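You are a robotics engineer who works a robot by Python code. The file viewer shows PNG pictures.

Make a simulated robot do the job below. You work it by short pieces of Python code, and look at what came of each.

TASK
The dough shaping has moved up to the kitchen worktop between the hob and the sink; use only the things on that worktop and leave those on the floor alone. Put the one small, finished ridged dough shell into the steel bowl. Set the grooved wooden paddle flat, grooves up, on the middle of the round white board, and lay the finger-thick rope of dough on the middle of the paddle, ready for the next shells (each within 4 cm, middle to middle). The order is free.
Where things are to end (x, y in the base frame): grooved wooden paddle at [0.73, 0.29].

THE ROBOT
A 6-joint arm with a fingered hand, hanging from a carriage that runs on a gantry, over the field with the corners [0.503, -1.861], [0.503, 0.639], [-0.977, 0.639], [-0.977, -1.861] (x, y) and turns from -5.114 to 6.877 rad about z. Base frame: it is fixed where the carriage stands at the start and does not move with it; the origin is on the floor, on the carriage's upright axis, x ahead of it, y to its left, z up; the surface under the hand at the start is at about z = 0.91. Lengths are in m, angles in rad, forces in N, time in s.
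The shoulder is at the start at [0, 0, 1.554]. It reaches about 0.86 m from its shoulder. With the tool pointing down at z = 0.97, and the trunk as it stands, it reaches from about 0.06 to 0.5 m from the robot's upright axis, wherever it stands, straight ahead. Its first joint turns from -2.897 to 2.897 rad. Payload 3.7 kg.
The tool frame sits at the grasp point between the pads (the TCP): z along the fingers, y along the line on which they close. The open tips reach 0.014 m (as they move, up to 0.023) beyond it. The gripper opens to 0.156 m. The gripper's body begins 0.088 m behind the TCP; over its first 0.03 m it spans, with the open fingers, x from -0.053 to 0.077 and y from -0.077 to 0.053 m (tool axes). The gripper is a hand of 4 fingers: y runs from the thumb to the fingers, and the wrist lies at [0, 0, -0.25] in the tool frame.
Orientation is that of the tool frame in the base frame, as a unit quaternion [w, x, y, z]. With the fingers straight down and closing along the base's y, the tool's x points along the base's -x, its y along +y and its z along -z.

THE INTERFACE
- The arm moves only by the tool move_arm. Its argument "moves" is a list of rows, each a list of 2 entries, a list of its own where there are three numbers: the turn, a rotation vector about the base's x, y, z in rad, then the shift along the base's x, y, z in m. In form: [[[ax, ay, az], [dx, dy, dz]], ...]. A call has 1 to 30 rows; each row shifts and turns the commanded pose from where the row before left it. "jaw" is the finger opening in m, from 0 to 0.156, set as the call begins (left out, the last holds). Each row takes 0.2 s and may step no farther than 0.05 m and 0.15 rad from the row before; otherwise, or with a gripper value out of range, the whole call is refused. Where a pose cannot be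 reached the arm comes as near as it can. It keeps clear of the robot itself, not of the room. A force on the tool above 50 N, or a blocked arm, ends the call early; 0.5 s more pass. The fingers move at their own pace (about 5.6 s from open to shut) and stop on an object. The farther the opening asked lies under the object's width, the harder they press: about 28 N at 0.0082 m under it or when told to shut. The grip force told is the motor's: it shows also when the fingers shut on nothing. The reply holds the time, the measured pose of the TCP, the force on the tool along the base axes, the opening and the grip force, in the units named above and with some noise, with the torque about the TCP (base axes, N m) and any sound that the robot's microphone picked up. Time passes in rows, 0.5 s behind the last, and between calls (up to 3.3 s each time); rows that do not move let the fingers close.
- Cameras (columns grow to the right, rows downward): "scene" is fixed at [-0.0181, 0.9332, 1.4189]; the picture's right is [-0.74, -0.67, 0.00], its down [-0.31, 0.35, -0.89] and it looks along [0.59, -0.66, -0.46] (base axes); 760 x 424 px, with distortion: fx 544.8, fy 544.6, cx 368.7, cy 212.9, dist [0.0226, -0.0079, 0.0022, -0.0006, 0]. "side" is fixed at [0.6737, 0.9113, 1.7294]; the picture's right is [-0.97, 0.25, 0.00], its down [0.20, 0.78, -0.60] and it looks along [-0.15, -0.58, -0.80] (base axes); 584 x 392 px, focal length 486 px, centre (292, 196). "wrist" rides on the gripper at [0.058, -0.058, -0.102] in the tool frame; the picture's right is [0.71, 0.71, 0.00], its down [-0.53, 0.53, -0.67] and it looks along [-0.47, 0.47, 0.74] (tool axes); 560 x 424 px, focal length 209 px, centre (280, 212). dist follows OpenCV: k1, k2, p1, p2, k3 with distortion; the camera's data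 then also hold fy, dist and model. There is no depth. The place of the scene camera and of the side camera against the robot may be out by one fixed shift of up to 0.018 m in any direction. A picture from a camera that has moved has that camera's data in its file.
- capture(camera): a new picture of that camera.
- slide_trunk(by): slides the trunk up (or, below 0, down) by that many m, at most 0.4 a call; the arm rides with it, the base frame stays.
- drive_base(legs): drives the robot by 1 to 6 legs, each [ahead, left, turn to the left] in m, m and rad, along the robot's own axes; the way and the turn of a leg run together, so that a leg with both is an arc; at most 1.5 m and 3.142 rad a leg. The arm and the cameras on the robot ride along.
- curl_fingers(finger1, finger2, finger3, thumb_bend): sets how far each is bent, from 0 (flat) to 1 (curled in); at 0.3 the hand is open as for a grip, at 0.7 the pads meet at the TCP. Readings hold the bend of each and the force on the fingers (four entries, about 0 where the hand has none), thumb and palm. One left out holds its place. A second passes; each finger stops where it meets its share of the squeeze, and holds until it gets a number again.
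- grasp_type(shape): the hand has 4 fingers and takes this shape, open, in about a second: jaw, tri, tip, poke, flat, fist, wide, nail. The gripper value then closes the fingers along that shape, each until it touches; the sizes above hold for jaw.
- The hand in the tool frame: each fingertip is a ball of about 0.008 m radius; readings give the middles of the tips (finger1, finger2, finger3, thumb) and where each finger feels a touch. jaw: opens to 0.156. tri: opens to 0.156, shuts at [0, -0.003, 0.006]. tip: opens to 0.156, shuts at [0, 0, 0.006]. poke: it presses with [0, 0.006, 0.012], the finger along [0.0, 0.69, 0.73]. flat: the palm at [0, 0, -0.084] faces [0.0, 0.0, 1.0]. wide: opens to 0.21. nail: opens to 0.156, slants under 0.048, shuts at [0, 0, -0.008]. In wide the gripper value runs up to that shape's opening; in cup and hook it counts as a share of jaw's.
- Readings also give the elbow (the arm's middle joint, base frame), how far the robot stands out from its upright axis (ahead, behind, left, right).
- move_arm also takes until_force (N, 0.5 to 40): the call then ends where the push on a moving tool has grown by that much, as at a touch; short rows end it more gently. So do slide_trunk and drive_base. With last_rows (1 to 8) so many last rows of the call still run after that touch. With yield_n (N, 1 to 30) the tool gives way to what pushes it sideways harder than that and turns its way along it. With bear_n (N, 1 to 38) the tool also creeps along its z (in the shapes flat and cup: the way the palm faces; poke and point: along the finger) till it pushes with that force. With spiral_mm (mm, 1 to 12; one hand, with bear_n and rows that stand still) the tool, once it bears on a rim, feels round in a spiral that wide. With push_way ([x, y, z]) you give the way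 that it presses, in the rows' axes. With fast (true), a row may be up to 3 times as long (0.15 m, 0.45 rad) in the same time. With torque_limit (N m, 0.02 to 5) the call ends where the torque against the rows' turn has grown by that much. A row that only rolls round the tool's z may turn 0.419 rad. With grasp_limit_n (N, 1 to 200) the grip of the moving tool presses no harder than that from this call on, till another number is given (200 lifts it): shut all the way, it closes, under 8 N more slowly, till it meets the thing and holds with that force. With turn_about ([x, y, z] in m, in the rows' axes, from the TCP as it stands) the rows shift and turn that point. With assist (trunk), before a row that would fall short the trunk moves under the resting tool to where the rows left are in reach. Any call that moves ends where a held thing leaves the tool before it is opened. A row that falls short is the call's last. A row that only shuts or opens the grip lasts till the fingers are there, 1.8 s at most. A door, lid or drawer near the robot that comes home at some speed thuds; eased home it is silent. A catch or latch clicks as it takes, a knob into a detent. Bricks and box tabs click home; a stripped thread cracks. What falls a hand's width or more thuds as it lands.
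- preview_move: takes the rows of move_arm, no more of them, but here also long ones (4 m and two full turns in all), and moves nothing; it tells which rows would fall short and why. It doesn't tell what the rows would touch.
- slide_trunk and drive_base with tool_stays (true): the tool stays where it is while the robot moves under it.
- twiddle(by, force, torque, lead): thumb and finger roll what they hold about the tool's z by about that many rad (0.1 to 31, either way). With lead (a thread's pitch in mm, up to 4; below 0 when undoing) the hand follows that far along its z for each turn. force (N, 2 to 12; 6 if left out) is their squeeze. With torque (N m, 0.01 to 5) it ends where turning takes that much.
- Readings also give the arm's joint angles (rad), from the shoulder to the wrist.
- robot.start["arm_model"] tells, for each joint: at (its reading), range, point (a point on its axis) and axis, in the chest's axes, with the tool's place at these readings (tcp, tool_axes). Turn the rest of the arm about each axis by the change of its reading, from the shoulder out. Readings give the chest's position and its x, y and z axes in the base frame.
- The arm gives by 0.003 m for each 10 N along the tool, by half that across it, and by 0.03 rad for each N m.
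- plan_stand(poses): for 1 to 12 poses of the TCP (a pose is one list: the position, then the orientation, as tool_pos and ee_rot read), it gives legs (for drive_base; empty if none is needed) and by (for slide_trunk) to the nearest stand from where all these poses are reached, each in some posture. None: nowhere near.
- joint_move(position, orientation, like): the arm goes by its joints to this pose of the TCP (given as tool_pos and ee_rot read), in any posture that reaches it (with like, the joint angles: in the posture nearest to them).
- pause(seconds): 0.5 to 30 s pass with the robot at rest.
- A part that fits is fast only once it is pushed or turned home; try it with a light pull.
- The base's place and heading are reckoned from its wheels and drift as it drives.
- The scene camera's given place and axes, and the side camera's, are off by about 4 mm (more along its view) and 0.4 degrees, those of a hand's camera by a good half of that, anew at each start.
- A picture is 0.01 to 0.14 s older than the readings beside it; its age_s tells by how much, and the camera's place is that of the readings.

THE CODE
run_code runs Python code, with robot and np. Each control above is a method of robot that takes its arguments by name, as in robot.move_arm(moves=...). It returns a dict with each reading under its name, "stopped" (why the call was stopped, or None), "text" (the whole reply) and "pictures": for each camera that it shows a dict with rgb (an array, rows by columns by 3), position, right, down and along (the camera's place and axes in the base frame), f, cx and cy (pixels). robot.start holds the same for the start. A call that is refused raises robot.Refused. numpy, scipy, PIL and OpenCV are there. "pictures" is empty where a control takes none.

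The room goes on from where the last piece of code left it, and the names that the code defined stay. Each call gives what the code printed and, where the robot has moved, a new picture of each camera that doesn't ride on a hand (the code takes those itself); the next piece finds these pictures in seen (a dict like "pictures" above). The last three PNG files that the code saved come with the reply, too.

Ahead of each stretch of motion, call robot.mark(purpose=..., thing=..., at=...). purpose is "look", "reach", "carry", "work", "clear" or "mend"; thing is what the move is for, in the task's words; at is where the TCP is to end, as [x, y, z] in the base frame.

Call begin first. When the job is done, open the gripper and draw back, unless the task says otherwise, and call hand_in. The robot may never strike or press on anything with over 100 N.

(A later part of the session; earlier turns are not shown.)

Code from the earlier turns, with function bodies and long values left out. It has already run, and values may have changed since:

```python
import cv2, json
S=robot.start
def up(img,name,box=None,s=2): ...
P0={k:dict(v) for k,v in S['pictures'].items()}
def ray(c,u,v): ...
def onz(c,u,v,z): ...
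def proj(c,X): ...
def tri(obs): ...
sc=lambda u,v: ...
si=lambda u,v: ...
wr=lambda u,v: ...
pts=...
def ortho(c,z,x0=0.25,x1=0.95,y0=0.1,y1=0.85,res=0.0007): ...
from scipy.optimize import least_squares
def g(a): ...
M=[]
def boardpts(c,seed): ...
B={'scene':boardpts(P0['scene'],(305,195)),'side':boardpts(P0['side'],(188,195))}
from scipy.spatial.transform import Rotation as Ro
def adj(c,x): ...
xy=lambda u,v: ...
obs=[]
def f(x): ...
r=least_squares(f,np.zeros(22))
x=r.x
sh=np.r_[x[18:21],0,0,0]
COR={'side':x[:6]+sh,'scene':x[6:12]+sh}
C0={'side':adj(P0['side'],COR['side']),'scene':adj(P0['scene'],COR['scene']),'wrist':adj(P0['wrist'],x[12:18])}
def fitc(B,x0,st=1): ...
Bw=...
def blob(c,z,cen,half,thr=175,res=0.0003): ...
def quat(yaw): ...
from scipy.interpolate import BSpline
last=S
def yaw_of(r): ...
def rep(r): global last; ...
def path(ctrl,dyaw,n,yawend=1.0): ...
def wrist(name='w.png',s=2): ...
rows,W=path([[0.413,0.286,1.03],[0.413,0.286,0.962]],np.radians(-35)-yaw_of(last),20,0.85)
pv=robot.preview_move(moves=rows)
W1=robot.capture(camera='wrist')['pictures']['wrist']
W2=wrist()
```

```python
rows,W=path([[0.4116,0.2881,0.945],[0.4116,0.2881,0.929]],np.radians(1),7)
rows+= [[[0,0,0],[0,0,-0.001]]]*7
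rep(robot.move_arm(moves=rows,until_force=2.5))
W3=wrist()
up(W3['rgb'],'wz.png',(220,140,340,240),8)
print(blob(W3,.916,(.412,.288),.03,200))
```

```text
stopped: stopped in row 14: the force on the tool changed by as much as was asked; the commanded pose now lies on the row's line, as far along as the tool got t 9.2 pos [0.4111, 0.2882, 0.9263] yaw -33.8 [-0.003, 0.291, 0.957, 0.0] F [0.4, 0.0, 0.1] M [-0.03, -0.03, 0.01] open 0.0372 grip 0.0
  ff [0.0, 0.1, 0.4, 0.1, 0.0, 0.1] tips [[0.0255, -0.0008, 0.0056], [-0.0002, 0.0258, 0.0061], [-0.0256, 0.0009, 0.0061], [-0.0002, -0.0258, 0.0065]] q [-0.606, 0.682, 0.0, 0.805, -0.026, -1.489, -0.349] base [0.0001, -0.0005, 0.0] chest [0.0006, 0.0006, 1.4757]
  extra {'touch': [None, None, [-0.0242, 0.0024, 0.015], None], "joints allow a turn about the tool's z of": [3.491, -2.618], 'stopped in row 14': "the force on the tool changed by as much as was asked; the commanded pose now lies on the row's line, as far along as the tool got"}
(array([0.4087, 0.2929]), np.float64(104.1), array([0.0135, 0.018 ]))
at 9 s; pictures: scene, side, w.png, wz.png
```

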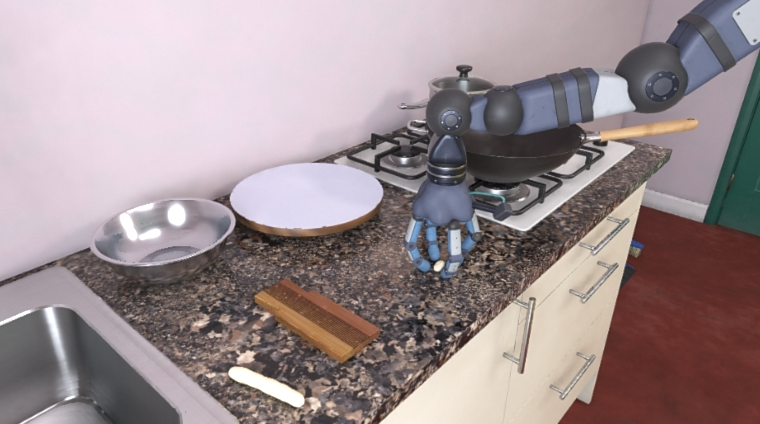

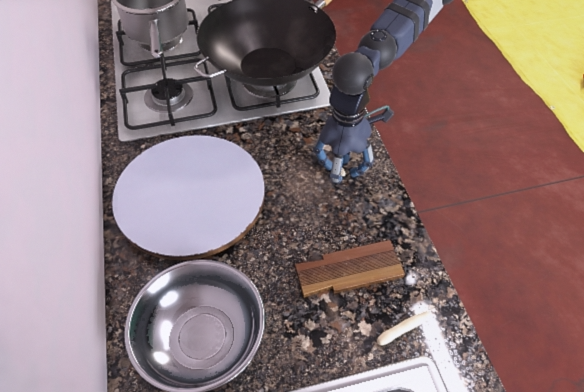

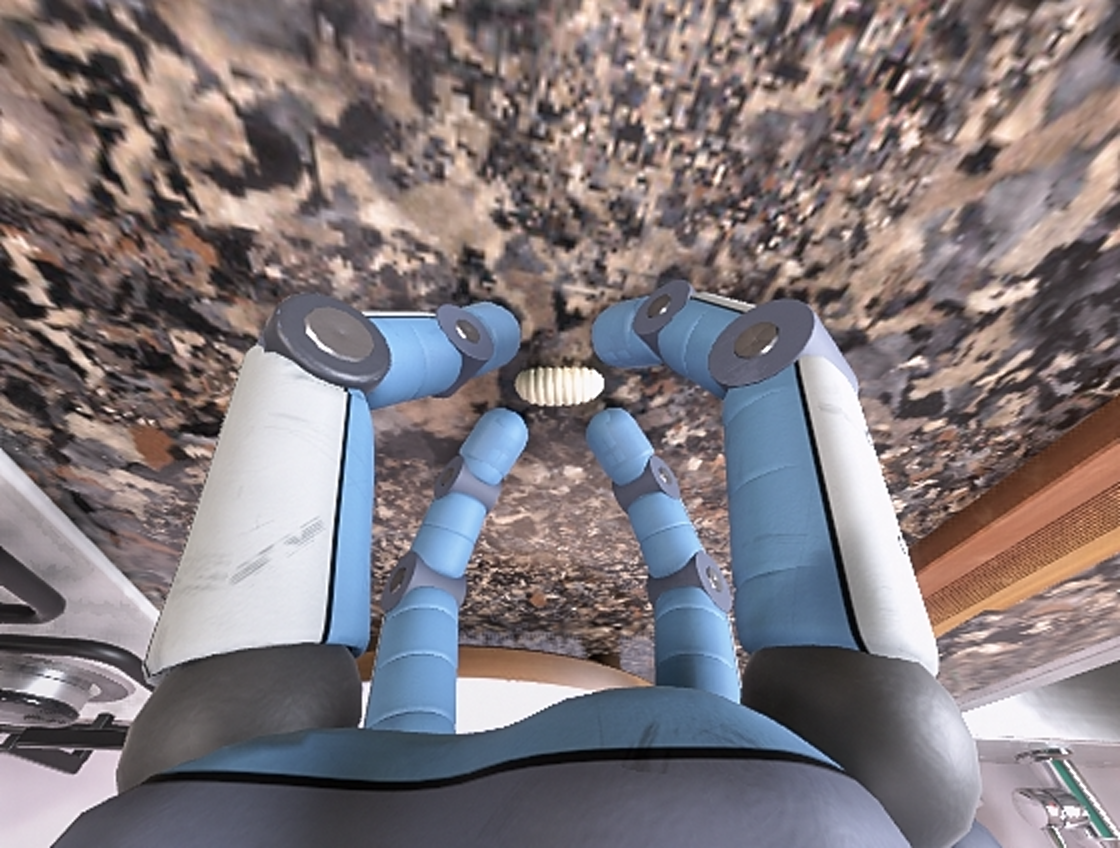

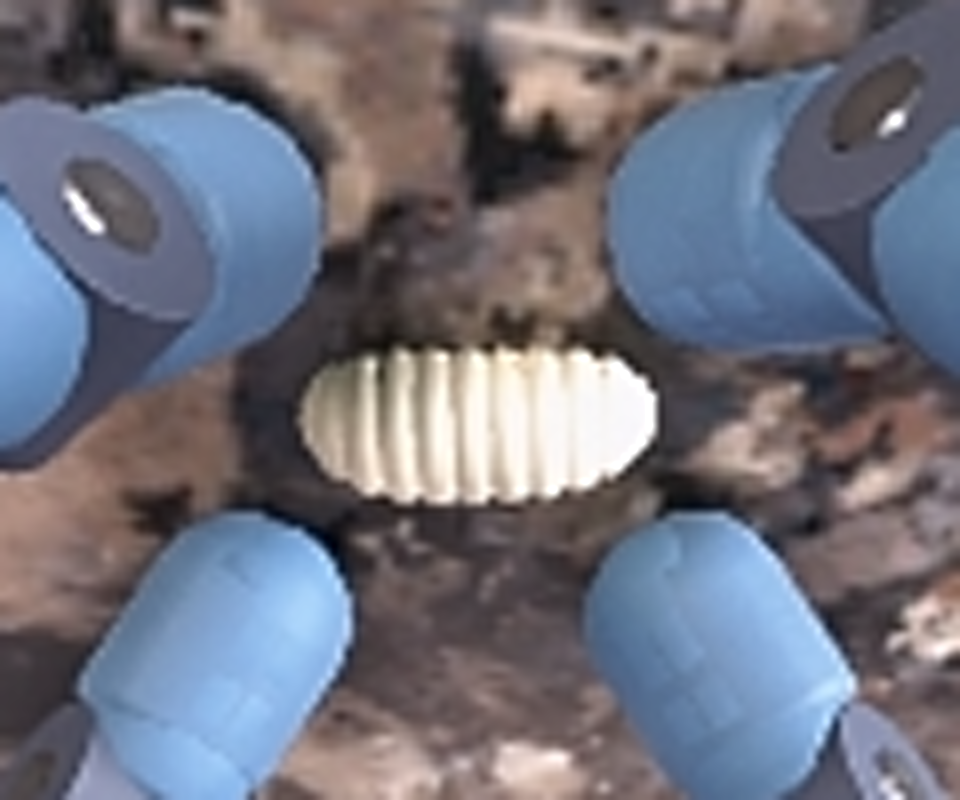

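```python
Z=[[0,0,0],[0,0,0]]
rep(robot.move_arm(moves=[Z]*2,jaw=0.0,grasp_limit_n=5))
W4=robot.capture(camera='wrist')['pictures']['wrist']
up(W4['rgb'],'wz.png',(220,140,340,240),8)
```

```text
stopped: None t 11.5 pos [0.4128, 0.2891, 0.9277] yaw -33.8 [-0.002, 0.291, 0.957, 0.0] F [-0.2, -0.1, 7.3] M [0.02, 0.01, 0.03] open 0.0002 grip 4.7
  ff [3.3, 0.2, 1.2, 0.0, 0.1, 0.0] tips [[0.009, -0.0017, 0.009], [-0.0016, 0.0095, 0.0084], [-0.0095, 0.0006, 0.0076], [0.0, -0.0088, 0.0076]] q [-0.604, 0.681, 0.0, 0.815, -0.037, -1.497, -0.339] base [0.0001, -0.0005, 0.0] chest [0.0007, 0.0008, 1.4757]
  extra {'mean force': [-0.55, 0.04, 3.5], 'touch': [[0.0083, 0.0011, 0.0175], None, [-0.0101, -0.0013, 0.0166], None], "joints allow a turn about the tool's z of": [3.491, -2.618]}
at 12 s; pictures: scene, side, wz.png
```

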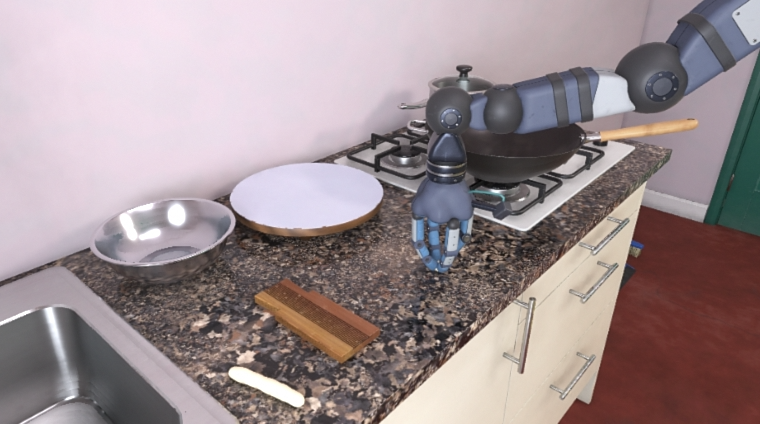

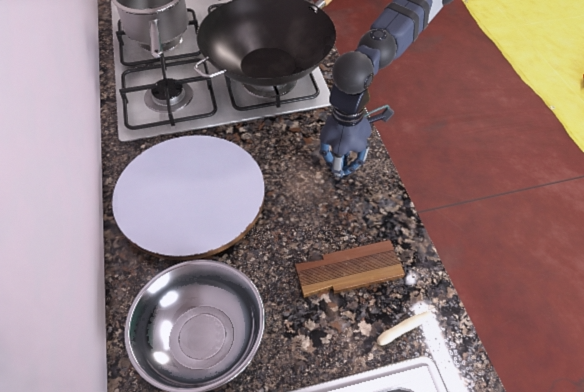

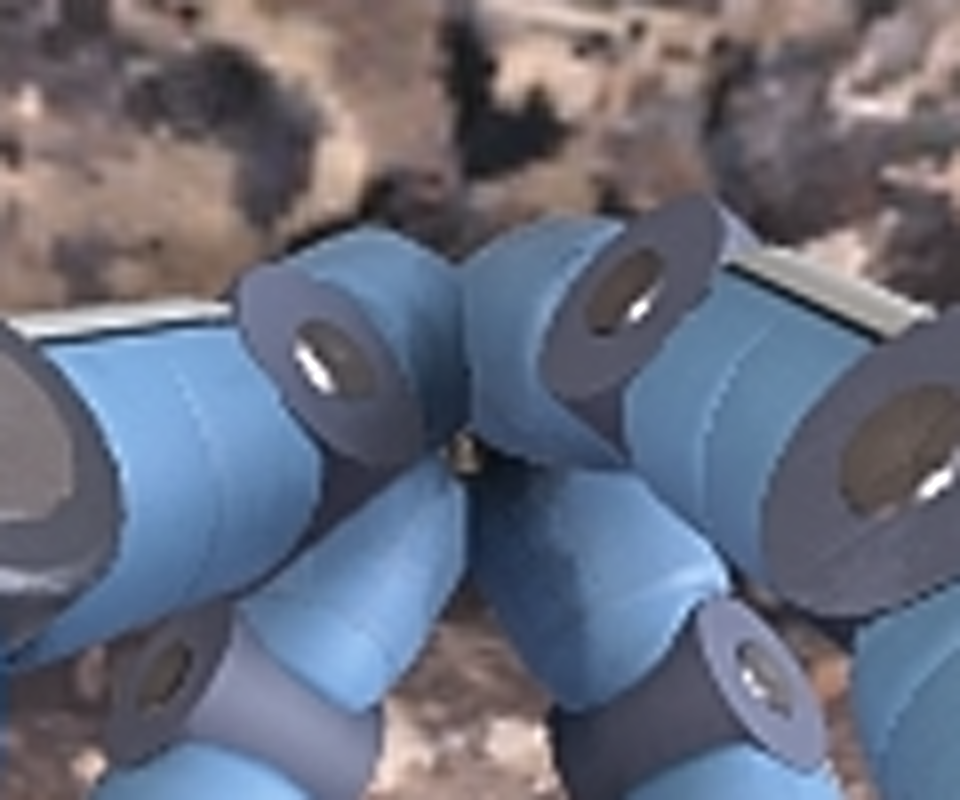

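```python
W4=wrist()
up(seen['scene']['rgb'],'a.png',None,2)
up(seen['side']['rgb'],'b.png',None,2)
print(last['text'])
```

```text
clock: 11.5
tool_pos: [0.4128, 0.2891, 0.9277]
ee_rot: [-0.002, 0.291, 0.957, 0.0]
ft_force: [-0.2, -0.1, 7.3]
mean force: [-0.55, 0.04, 3.5]
moment: [0.02, 0.01, 0.03]
opening: 0.0002
grasp_force: 4.7
shape: jaw
bend: [0.68, 0.68, 0.68, 0.7]
finger forces: [3.3, 0.2, 1.2, 0.0, 0.1, 0.0]
fingertips: [[0.009, -0.0017, 0.009], [-0.0016, 0.0095, 0.0084], [-0.0095, 0.0006, 0.0076], [0.0, -0.0088, 0.0076]]
touch: [[0.0083, 0.0011, 0.0175], -, [-0.0101, -0.0013, 0.0166], -]
joint angles: [-0.604, 0.681, 0.0, 0.815, -0.037, -1.497, -0.339]
elbow: [0.1947, 0.1391, 1.2347]
joints allow a turn about the tool's z of: [3.491, -2.618]
trunk travel left (down, up): [-0.541, 0.138]
robot x, y, heading: [0.0001, -0.0005, 0.0]
stands out: [0.465, 0.094, 0.344, 0.094]
chest position: [0.0007, 0.0008, 1.4757]
chest axes: [[1.0, 0.0, 0.0002], [0.0, 1.0, 0.0003], [-0.0002, -0.0003, 1.0]]
at 12 s; pictures: w.png, a.png, b.png
```

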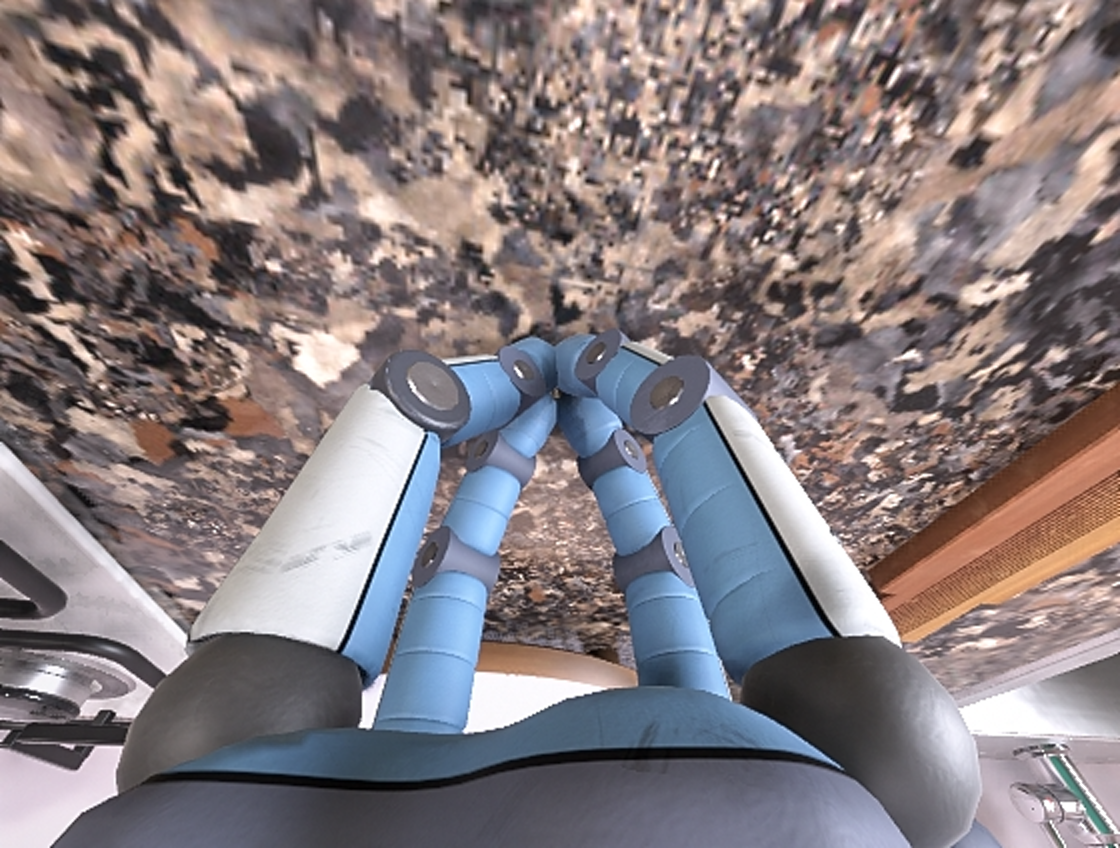

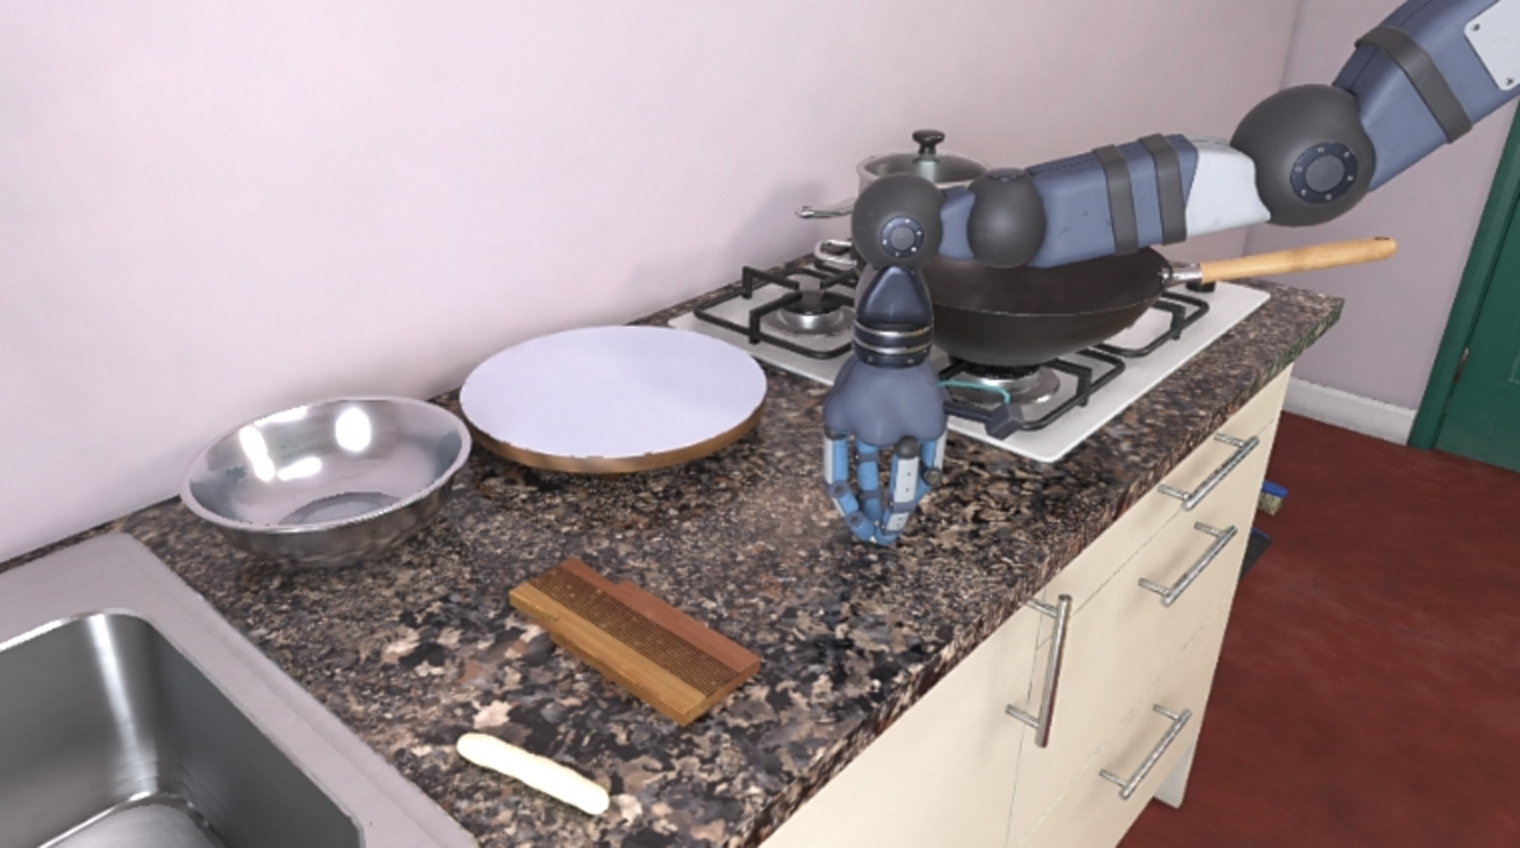

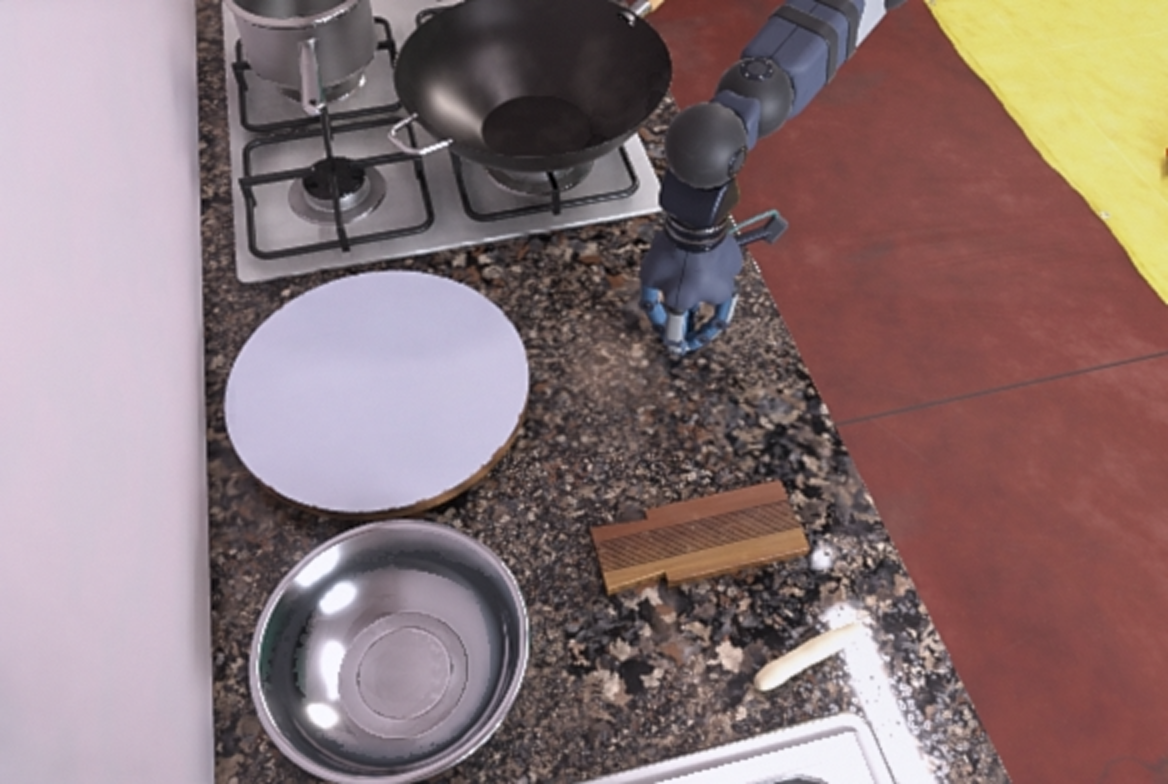

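```python
def diff(a,b,name):
    d=np.abs(cv2.GaussianBlur(a,(0,0),.8).astype(int)-cv2.GaussianBlur(b,(0,0),.8)).max(2)
    up(np.clip(d*3,0,255).astype(np.uint8),name,None,2)
diff(seen['scene']['rgb'],P0['scene']['rgb'],'a.png')
diff(seen['side']['rgb'],P0['side']['rgb'],'b.png')
A=np.mean([robot.capture(camera='scene')['pictures']['scene']['rgb'] for _ in range(3)],0).astype(np.uint8)
up(np.hstack([A[240:290,414:464],P0['scene']['rgb'][240:290,414:464]]),'c.png',None,12)
```

```text
at 12 s; pictures: a.png, b.png, c.png
```

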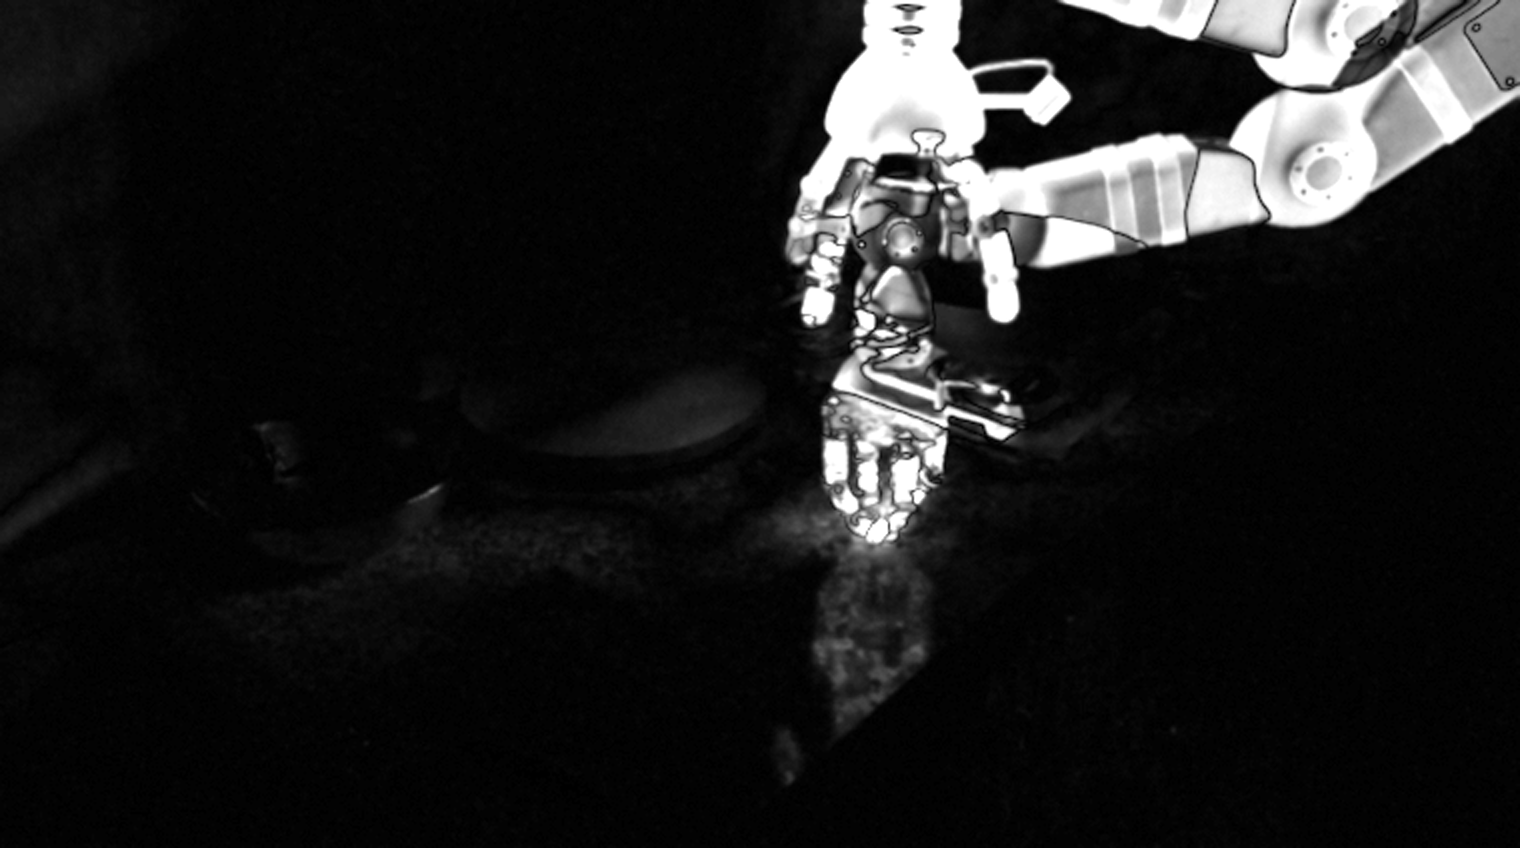

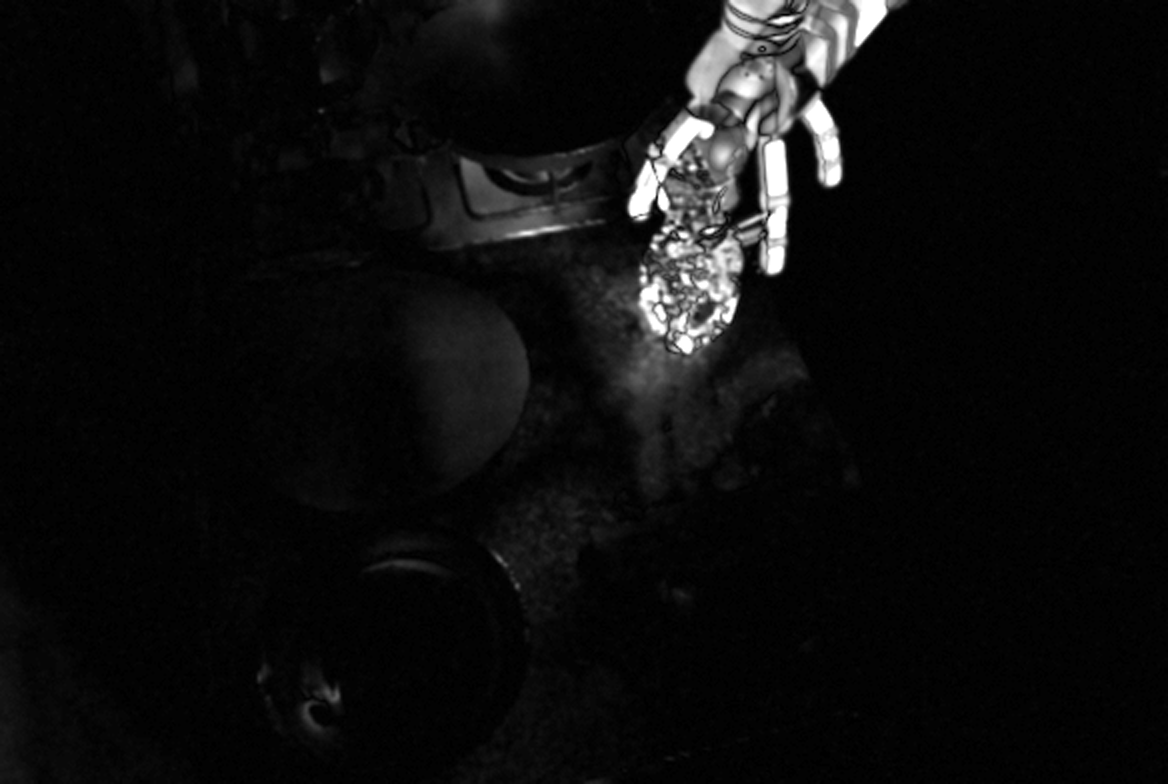

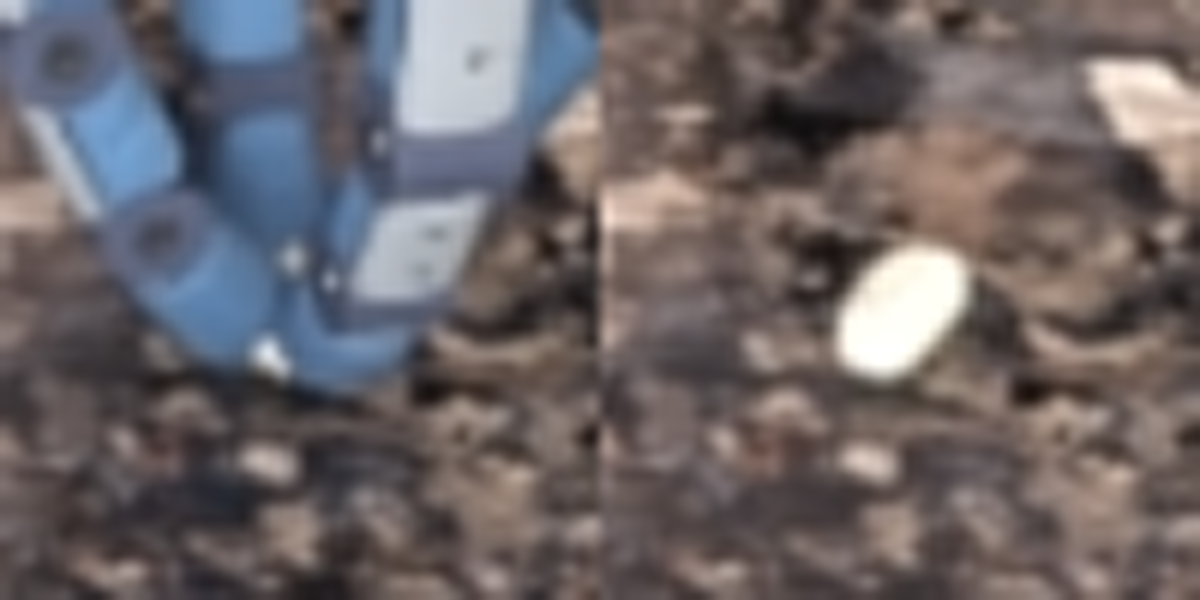

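```python
robot.mark(purpose='carry',thing='ridged dough shell',at=[0.755,0.576,0.935])
rep(robot.move_arm(moves=[[[0,0,0],[0,0,d]] for d in (.002,.003,.004,.005,.006,.005)]))
W5=robot.capture(camera='wrist')['pictures']['wrist']
up(W5['rgb'],'wz.png',(220,140,340,240),8)
A=robot.capture(camera='scene')['pictures']['scene']['rgb'];Bs=robot.capture(camera='side')['pictures']['side']['rgb']
up(np.hstack([A[230:280,414:464],Bs[140:190,316:366]]),'c.png',None,12)
```

```text
stopped: None t 13.2 pos [0.4113, 0.2882, 0.9503] yaw -34.0 [0.0, 0.292, 0.956, -0.001] F [0.4, -0.2, 0.3] M [-0.01, -0.04, 0.01] open 0.0002 grip 4.8
  ff [0.0, 0.1, 0.1, 0.0, 0.1, 0.1] tips [[0.0083, -0.0003, 0.0084], [-0.0016, 0.0095, 0.0084], [-0.0097, 0.001, 0.0081], [0.0, -0.0088, 0.0076]] q [-0.609, 0.658, 0.0, 0.944, -0.012, -1.606, -0.36] base [0.0001, -0.0005, 0.0] chest [0.0005, 0.0006, 1.4757]
  extra {"joints allow a turn about the tool's z of": [3.84, -3.142]}
at 13 s; pictures: scene, side, wz.png, c.png
```

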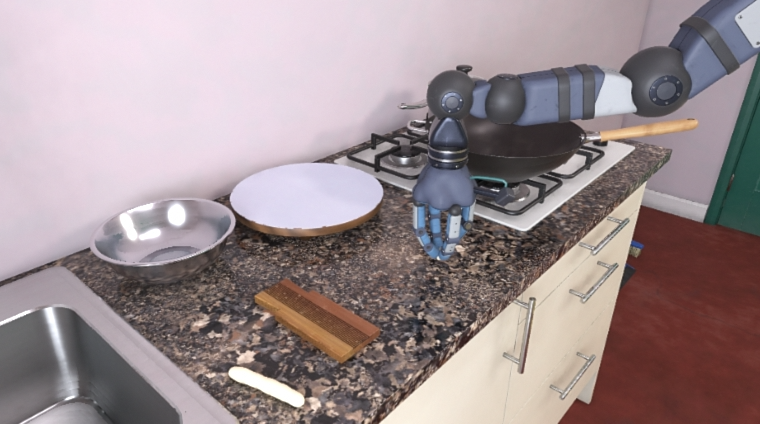

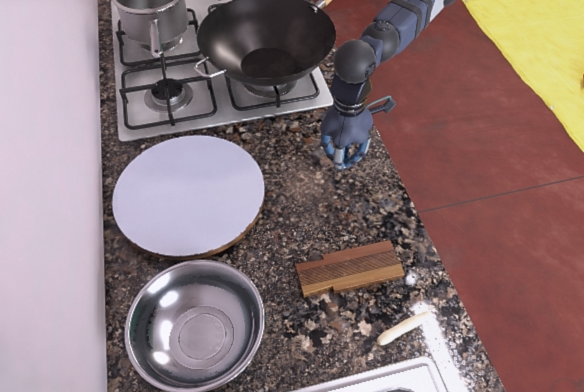

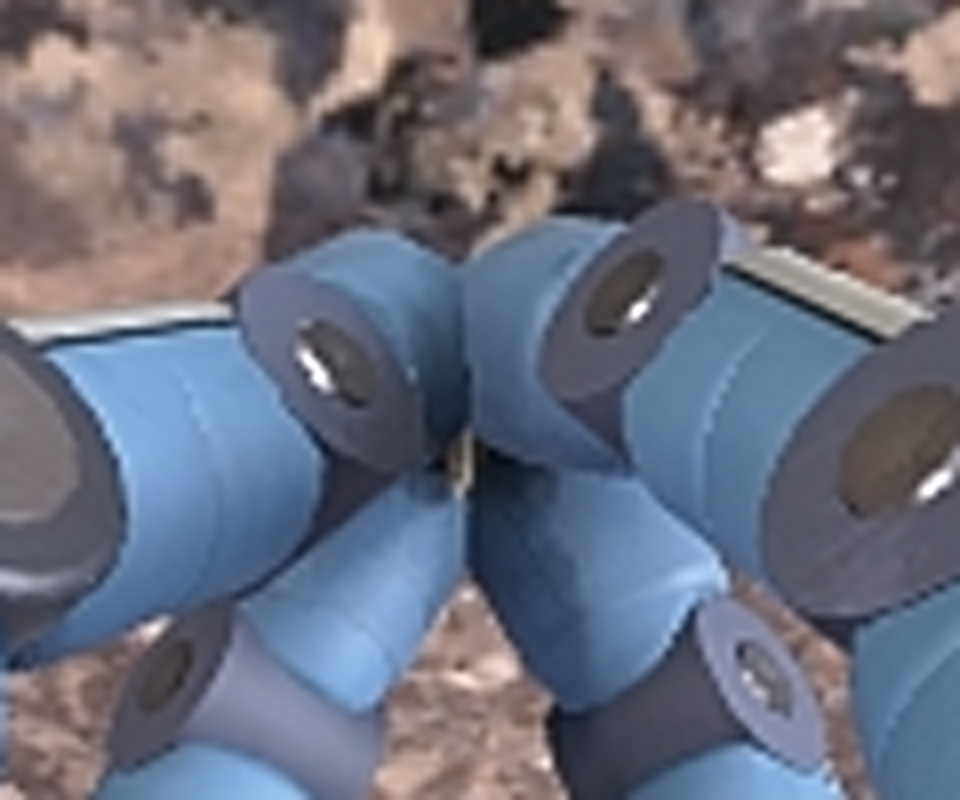

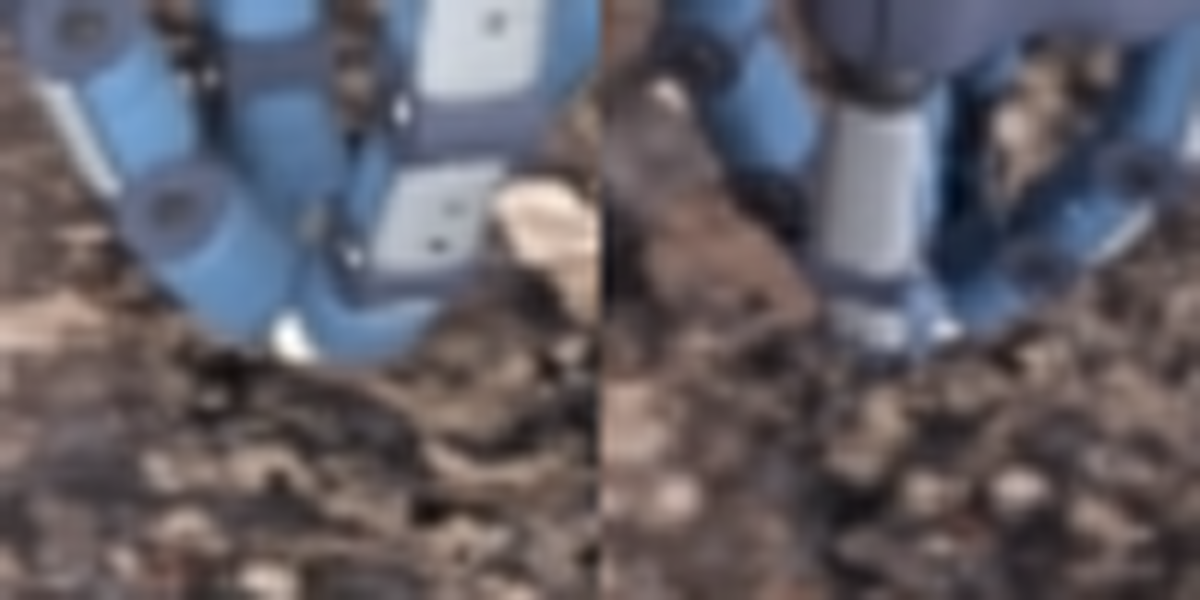

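```python
def tipcrop(name='c.png',h=25,s=12):
    ims=[]
    for k in('scene','side'):
        c=robot.capture(camera=k)['pictures'][k]
        u,v=proj(C0[k],np.array(last['tool_pos'])-[0,0,.01])[0].astype(int)
        im=cv2.copyMakeBorder(c['rgb'],h,h,h,h,cv2.BORDER_CONSTANT);ims.append(im[v:v+2*h,u:u+2*h])
    up(np.hstack(ims),name,None,s)
rows,W=path([[0.4115,0.288,1.03]],0,7)
rep(robot.move_arm(moves=rows))
tipcrop()
W6=wrist()
```

```text
stopped: None t 14.8 pos [0.4109, 0.2872, 1.0312] yaw -34.0 [0.0, 0.292, 0.956, -0.001] F [0.5, 0.0, 0.2] M [-0.05, -0.04, 0.01] open 0.0002 grip 5.1
  ff [0.0, 0.0, 0.0, 0.0, 0.1, 0.0] tips [[0.0083, -0.0003, 0.0084], [-0.0016, 0.0095, 0.0084], [-0.0097, 0.001, 0.0081], [0.0, -0.0088, 0.0076]] q [-0.611, 0.672, 0.0, 1.216, -0.003, -1.89, -0.367] base [0.0001, -0.0005, 0.0] chest [0.0006, 0.0006, 1.4757]
  extra {"joints allow a turn about the tool's z of": [3.316, -2.618]}
at 15 s; pictures: scene, side, c.png, w.png
```

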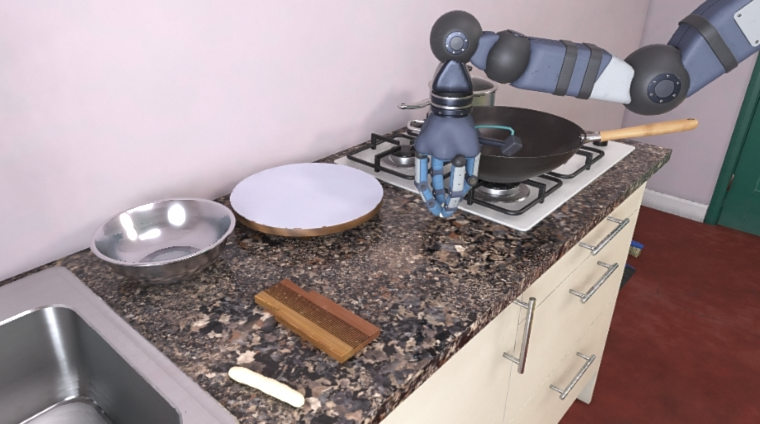

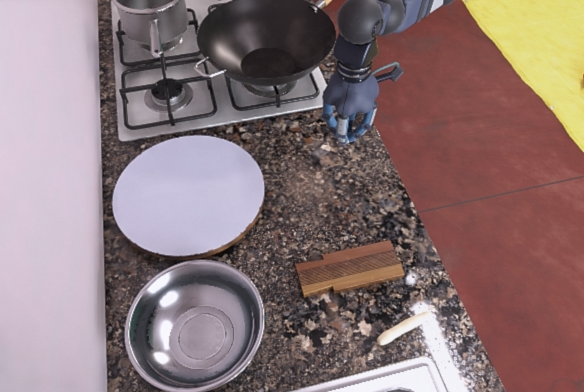

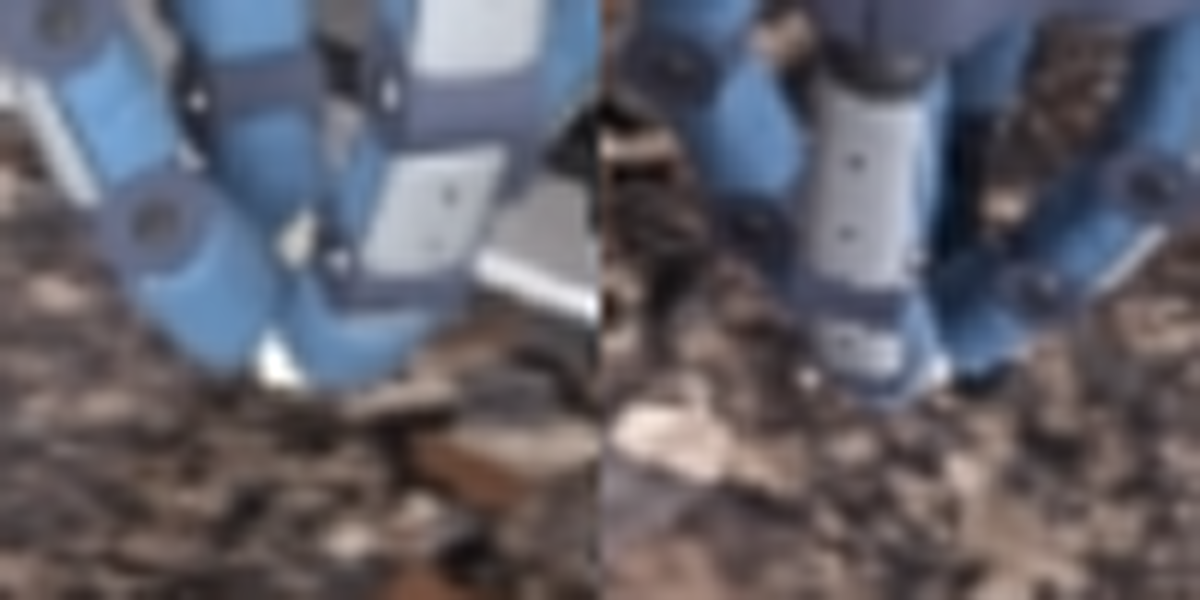

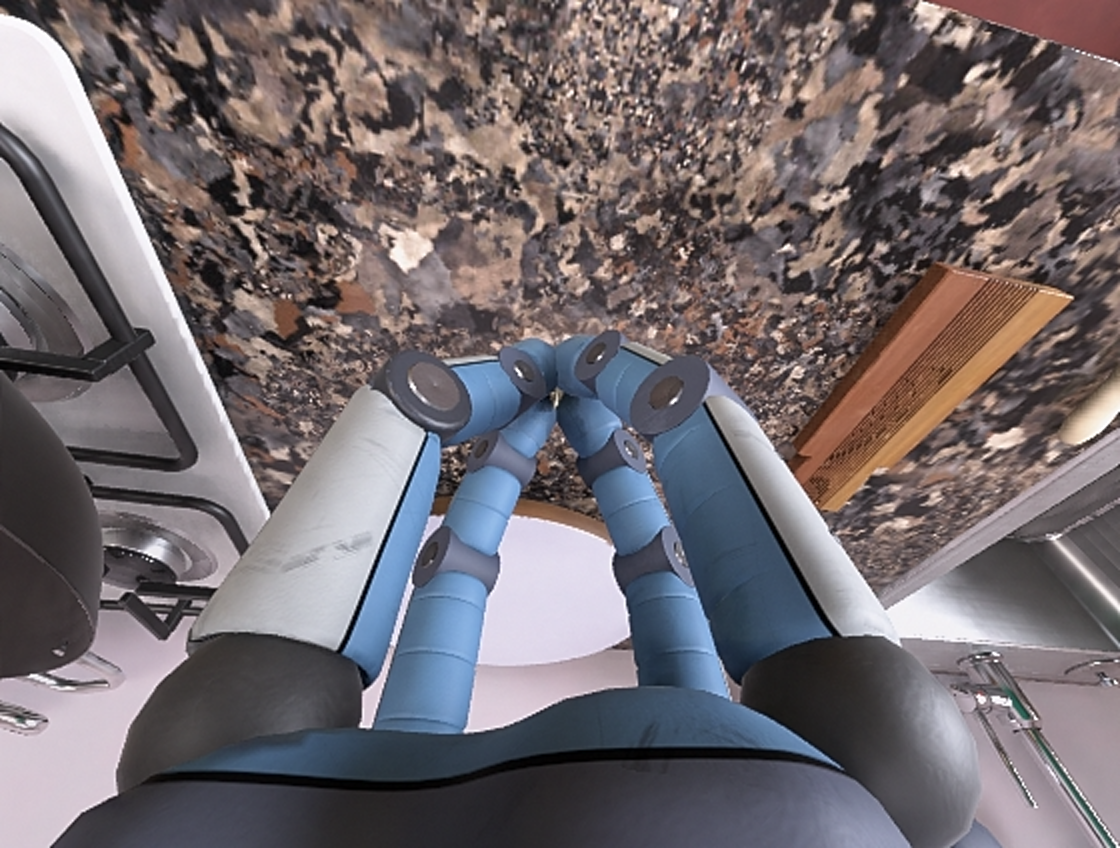

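```python
rep(robot.drive_base(legs=[[0.342,0.288,0]]))
tipcrop()
W7=wrist()
```

```text
stopped: None t 17.6 pos [0.7556, 0.5753, 1.0301] yaw -34.0 [-0.001, 0.292, 0.956, -0.001] F [-1.1, 1.2, -0.3] M [-0.01, -0.02, 0.03] open 0.0002 grip 5.3
  ff [0.0, 0.0, 0.0, 0.0, 0.1, 0.0] tips [[0.0079, -0.001, 0.0077], [-0.0016, 0.0095, 0.0084], [-0.0098, 0.0003, 0.0073], [0.0, -0.0088, 0.0076]] q [-0.611, 0.674, 0.0, 1.213, -0.003, -1.888, -0.367] base [0.3446, 0.2845, -0.001] chest [0.3432, 0.2885, 1.4741]
at 18 s; pictures: scene, side, c.png, w.png
```

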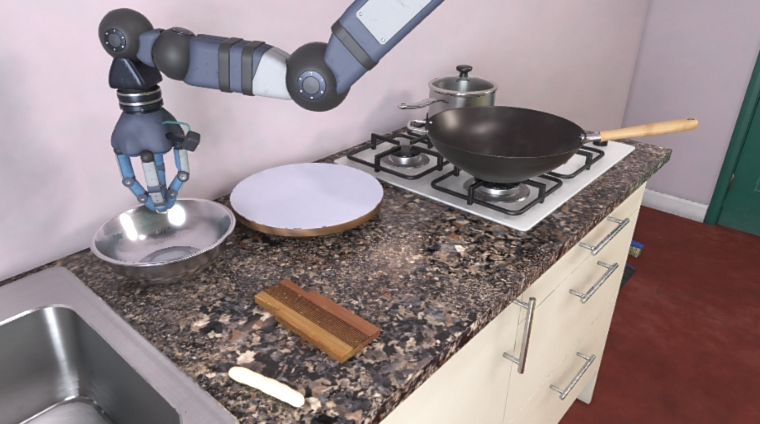

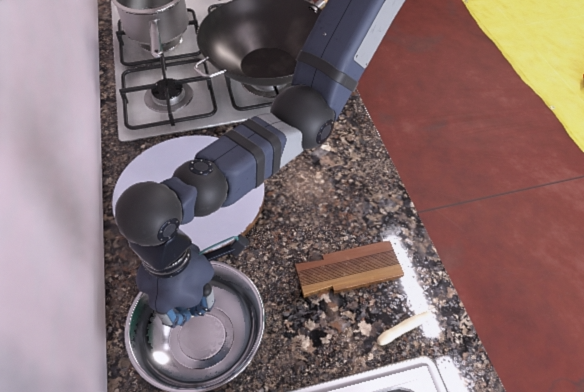

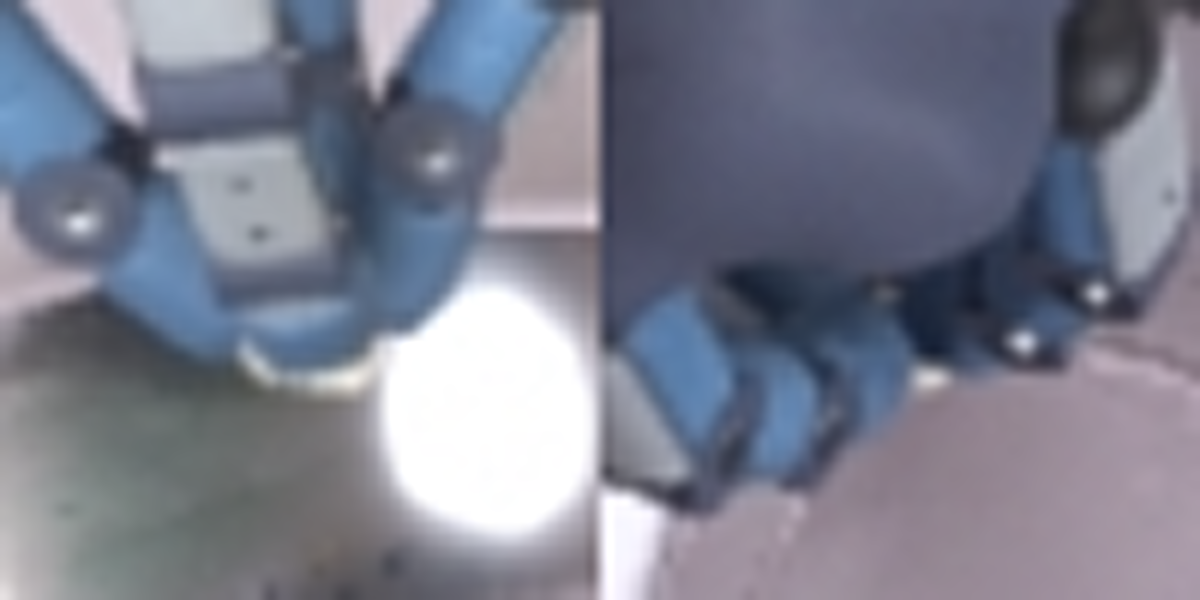

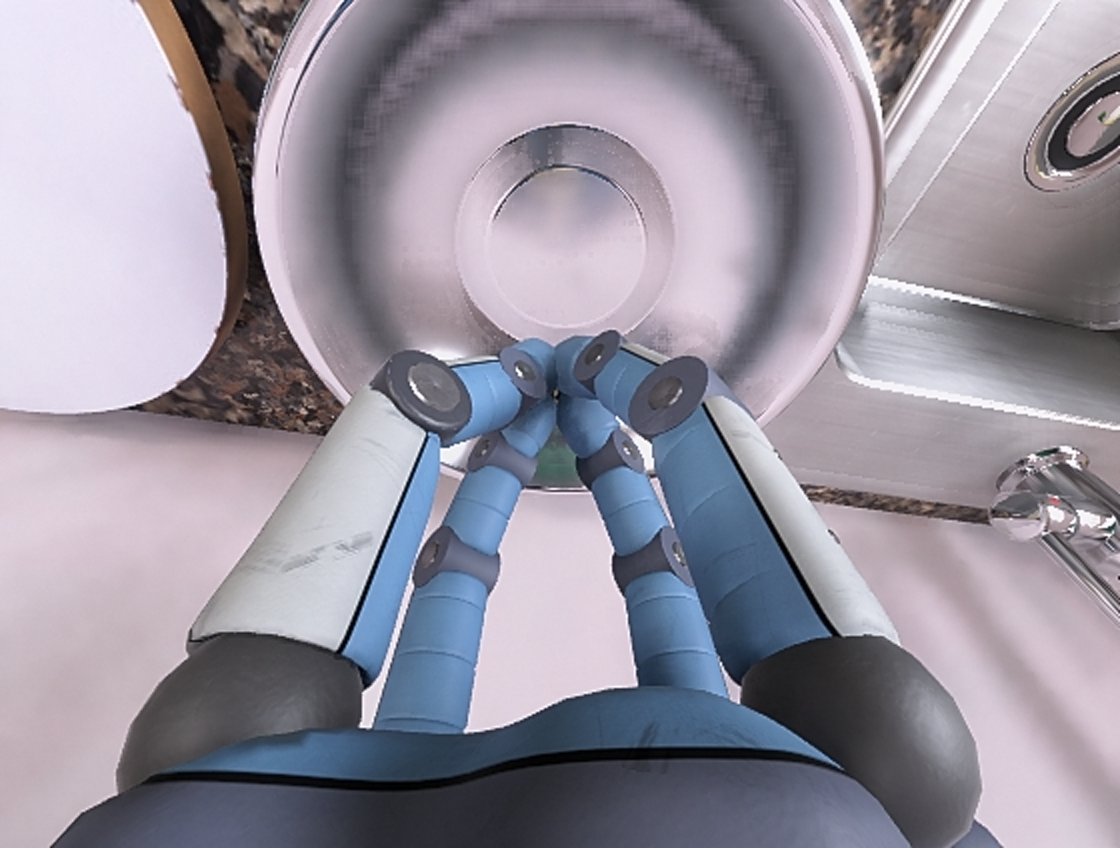

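```python
X,e=tri([(W7,283,124),(C0['side'],95+428/4-.4,120+865/4-.4)]);print('bottom',X,e)
zb=min(max(X[2],0.912),0.922)
rows,W=path([[0.7555,0.578,0.98],[0.7555,0.578,zb+0.030]],0,9)
rep(robot.move_arm(moves=rows))
rep(robot.move_arm(moves=[[[0,0,0],[0,0,-d]] for d in(.003,.003,.002,.001)],until_force=2.5))
W8=wrist()
```

```text
bottom [0.7528 0.5755 0.907 ] [0.0035, 0.0035]
stopped: None t 19.8 pos [0.7544, 0.5785, 0.9431] yaw -34.0 [-0.001, 0.292, 0.956, -0.001] F [0.1, 0.0, -0.3] M [0.01, -0.02, 0.0] open 0.0002 grip 5.4
  ff [0.0, 0.1, 0.1, 0.0, 0.0, 0.0] tips [[0.0079, -0.001, 0.0077], [-0.0016, 0.0095, 0.0084], [-0.0098, 0.0003, 0.0073], [0.0, -0.0088, 0.0076]] q [-0.634, 0.674, 0.0, 0.888, 0.124, -1.564, -0.468] base [0.3449, 0.2848, -0.001] chest [0.3435, 0.2888, 1.4742]
  extra {"joints allow a turn about the tool's z of": [3.665, -2.793]}
stopped: None t 20.8 pos [0.7553, 0.579, 0.9356] yaw -33.8 [0.0, 0.291, 0.957, -0.001] F [0.8, 0.7, 1.3] M [-0.01, -0.01, 0.01] open 0.0002 grip 4.5
  ff [0.0, 0.0, 0.0, 0.1, 0.1, 0.1] tips [[0.0079, -0.001, 0.0077], [-0.0016, 0.0095, 0.0084], [-0.0098, 0.0003, 0.0073], [0.0, -0.0088, 0.0076]] q [-0.62, 0.681, 0.0, 0.84, 0.028, -1.522, -0.387] base [0.3449, 0.2848, -0.001] chest [0.3435, 0.2889, 1.4743]
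  extra {"joints allow a turn about the tool's z of": [3.491, -2.793]}
at 21 s; pictures: scene, side, w.png
```

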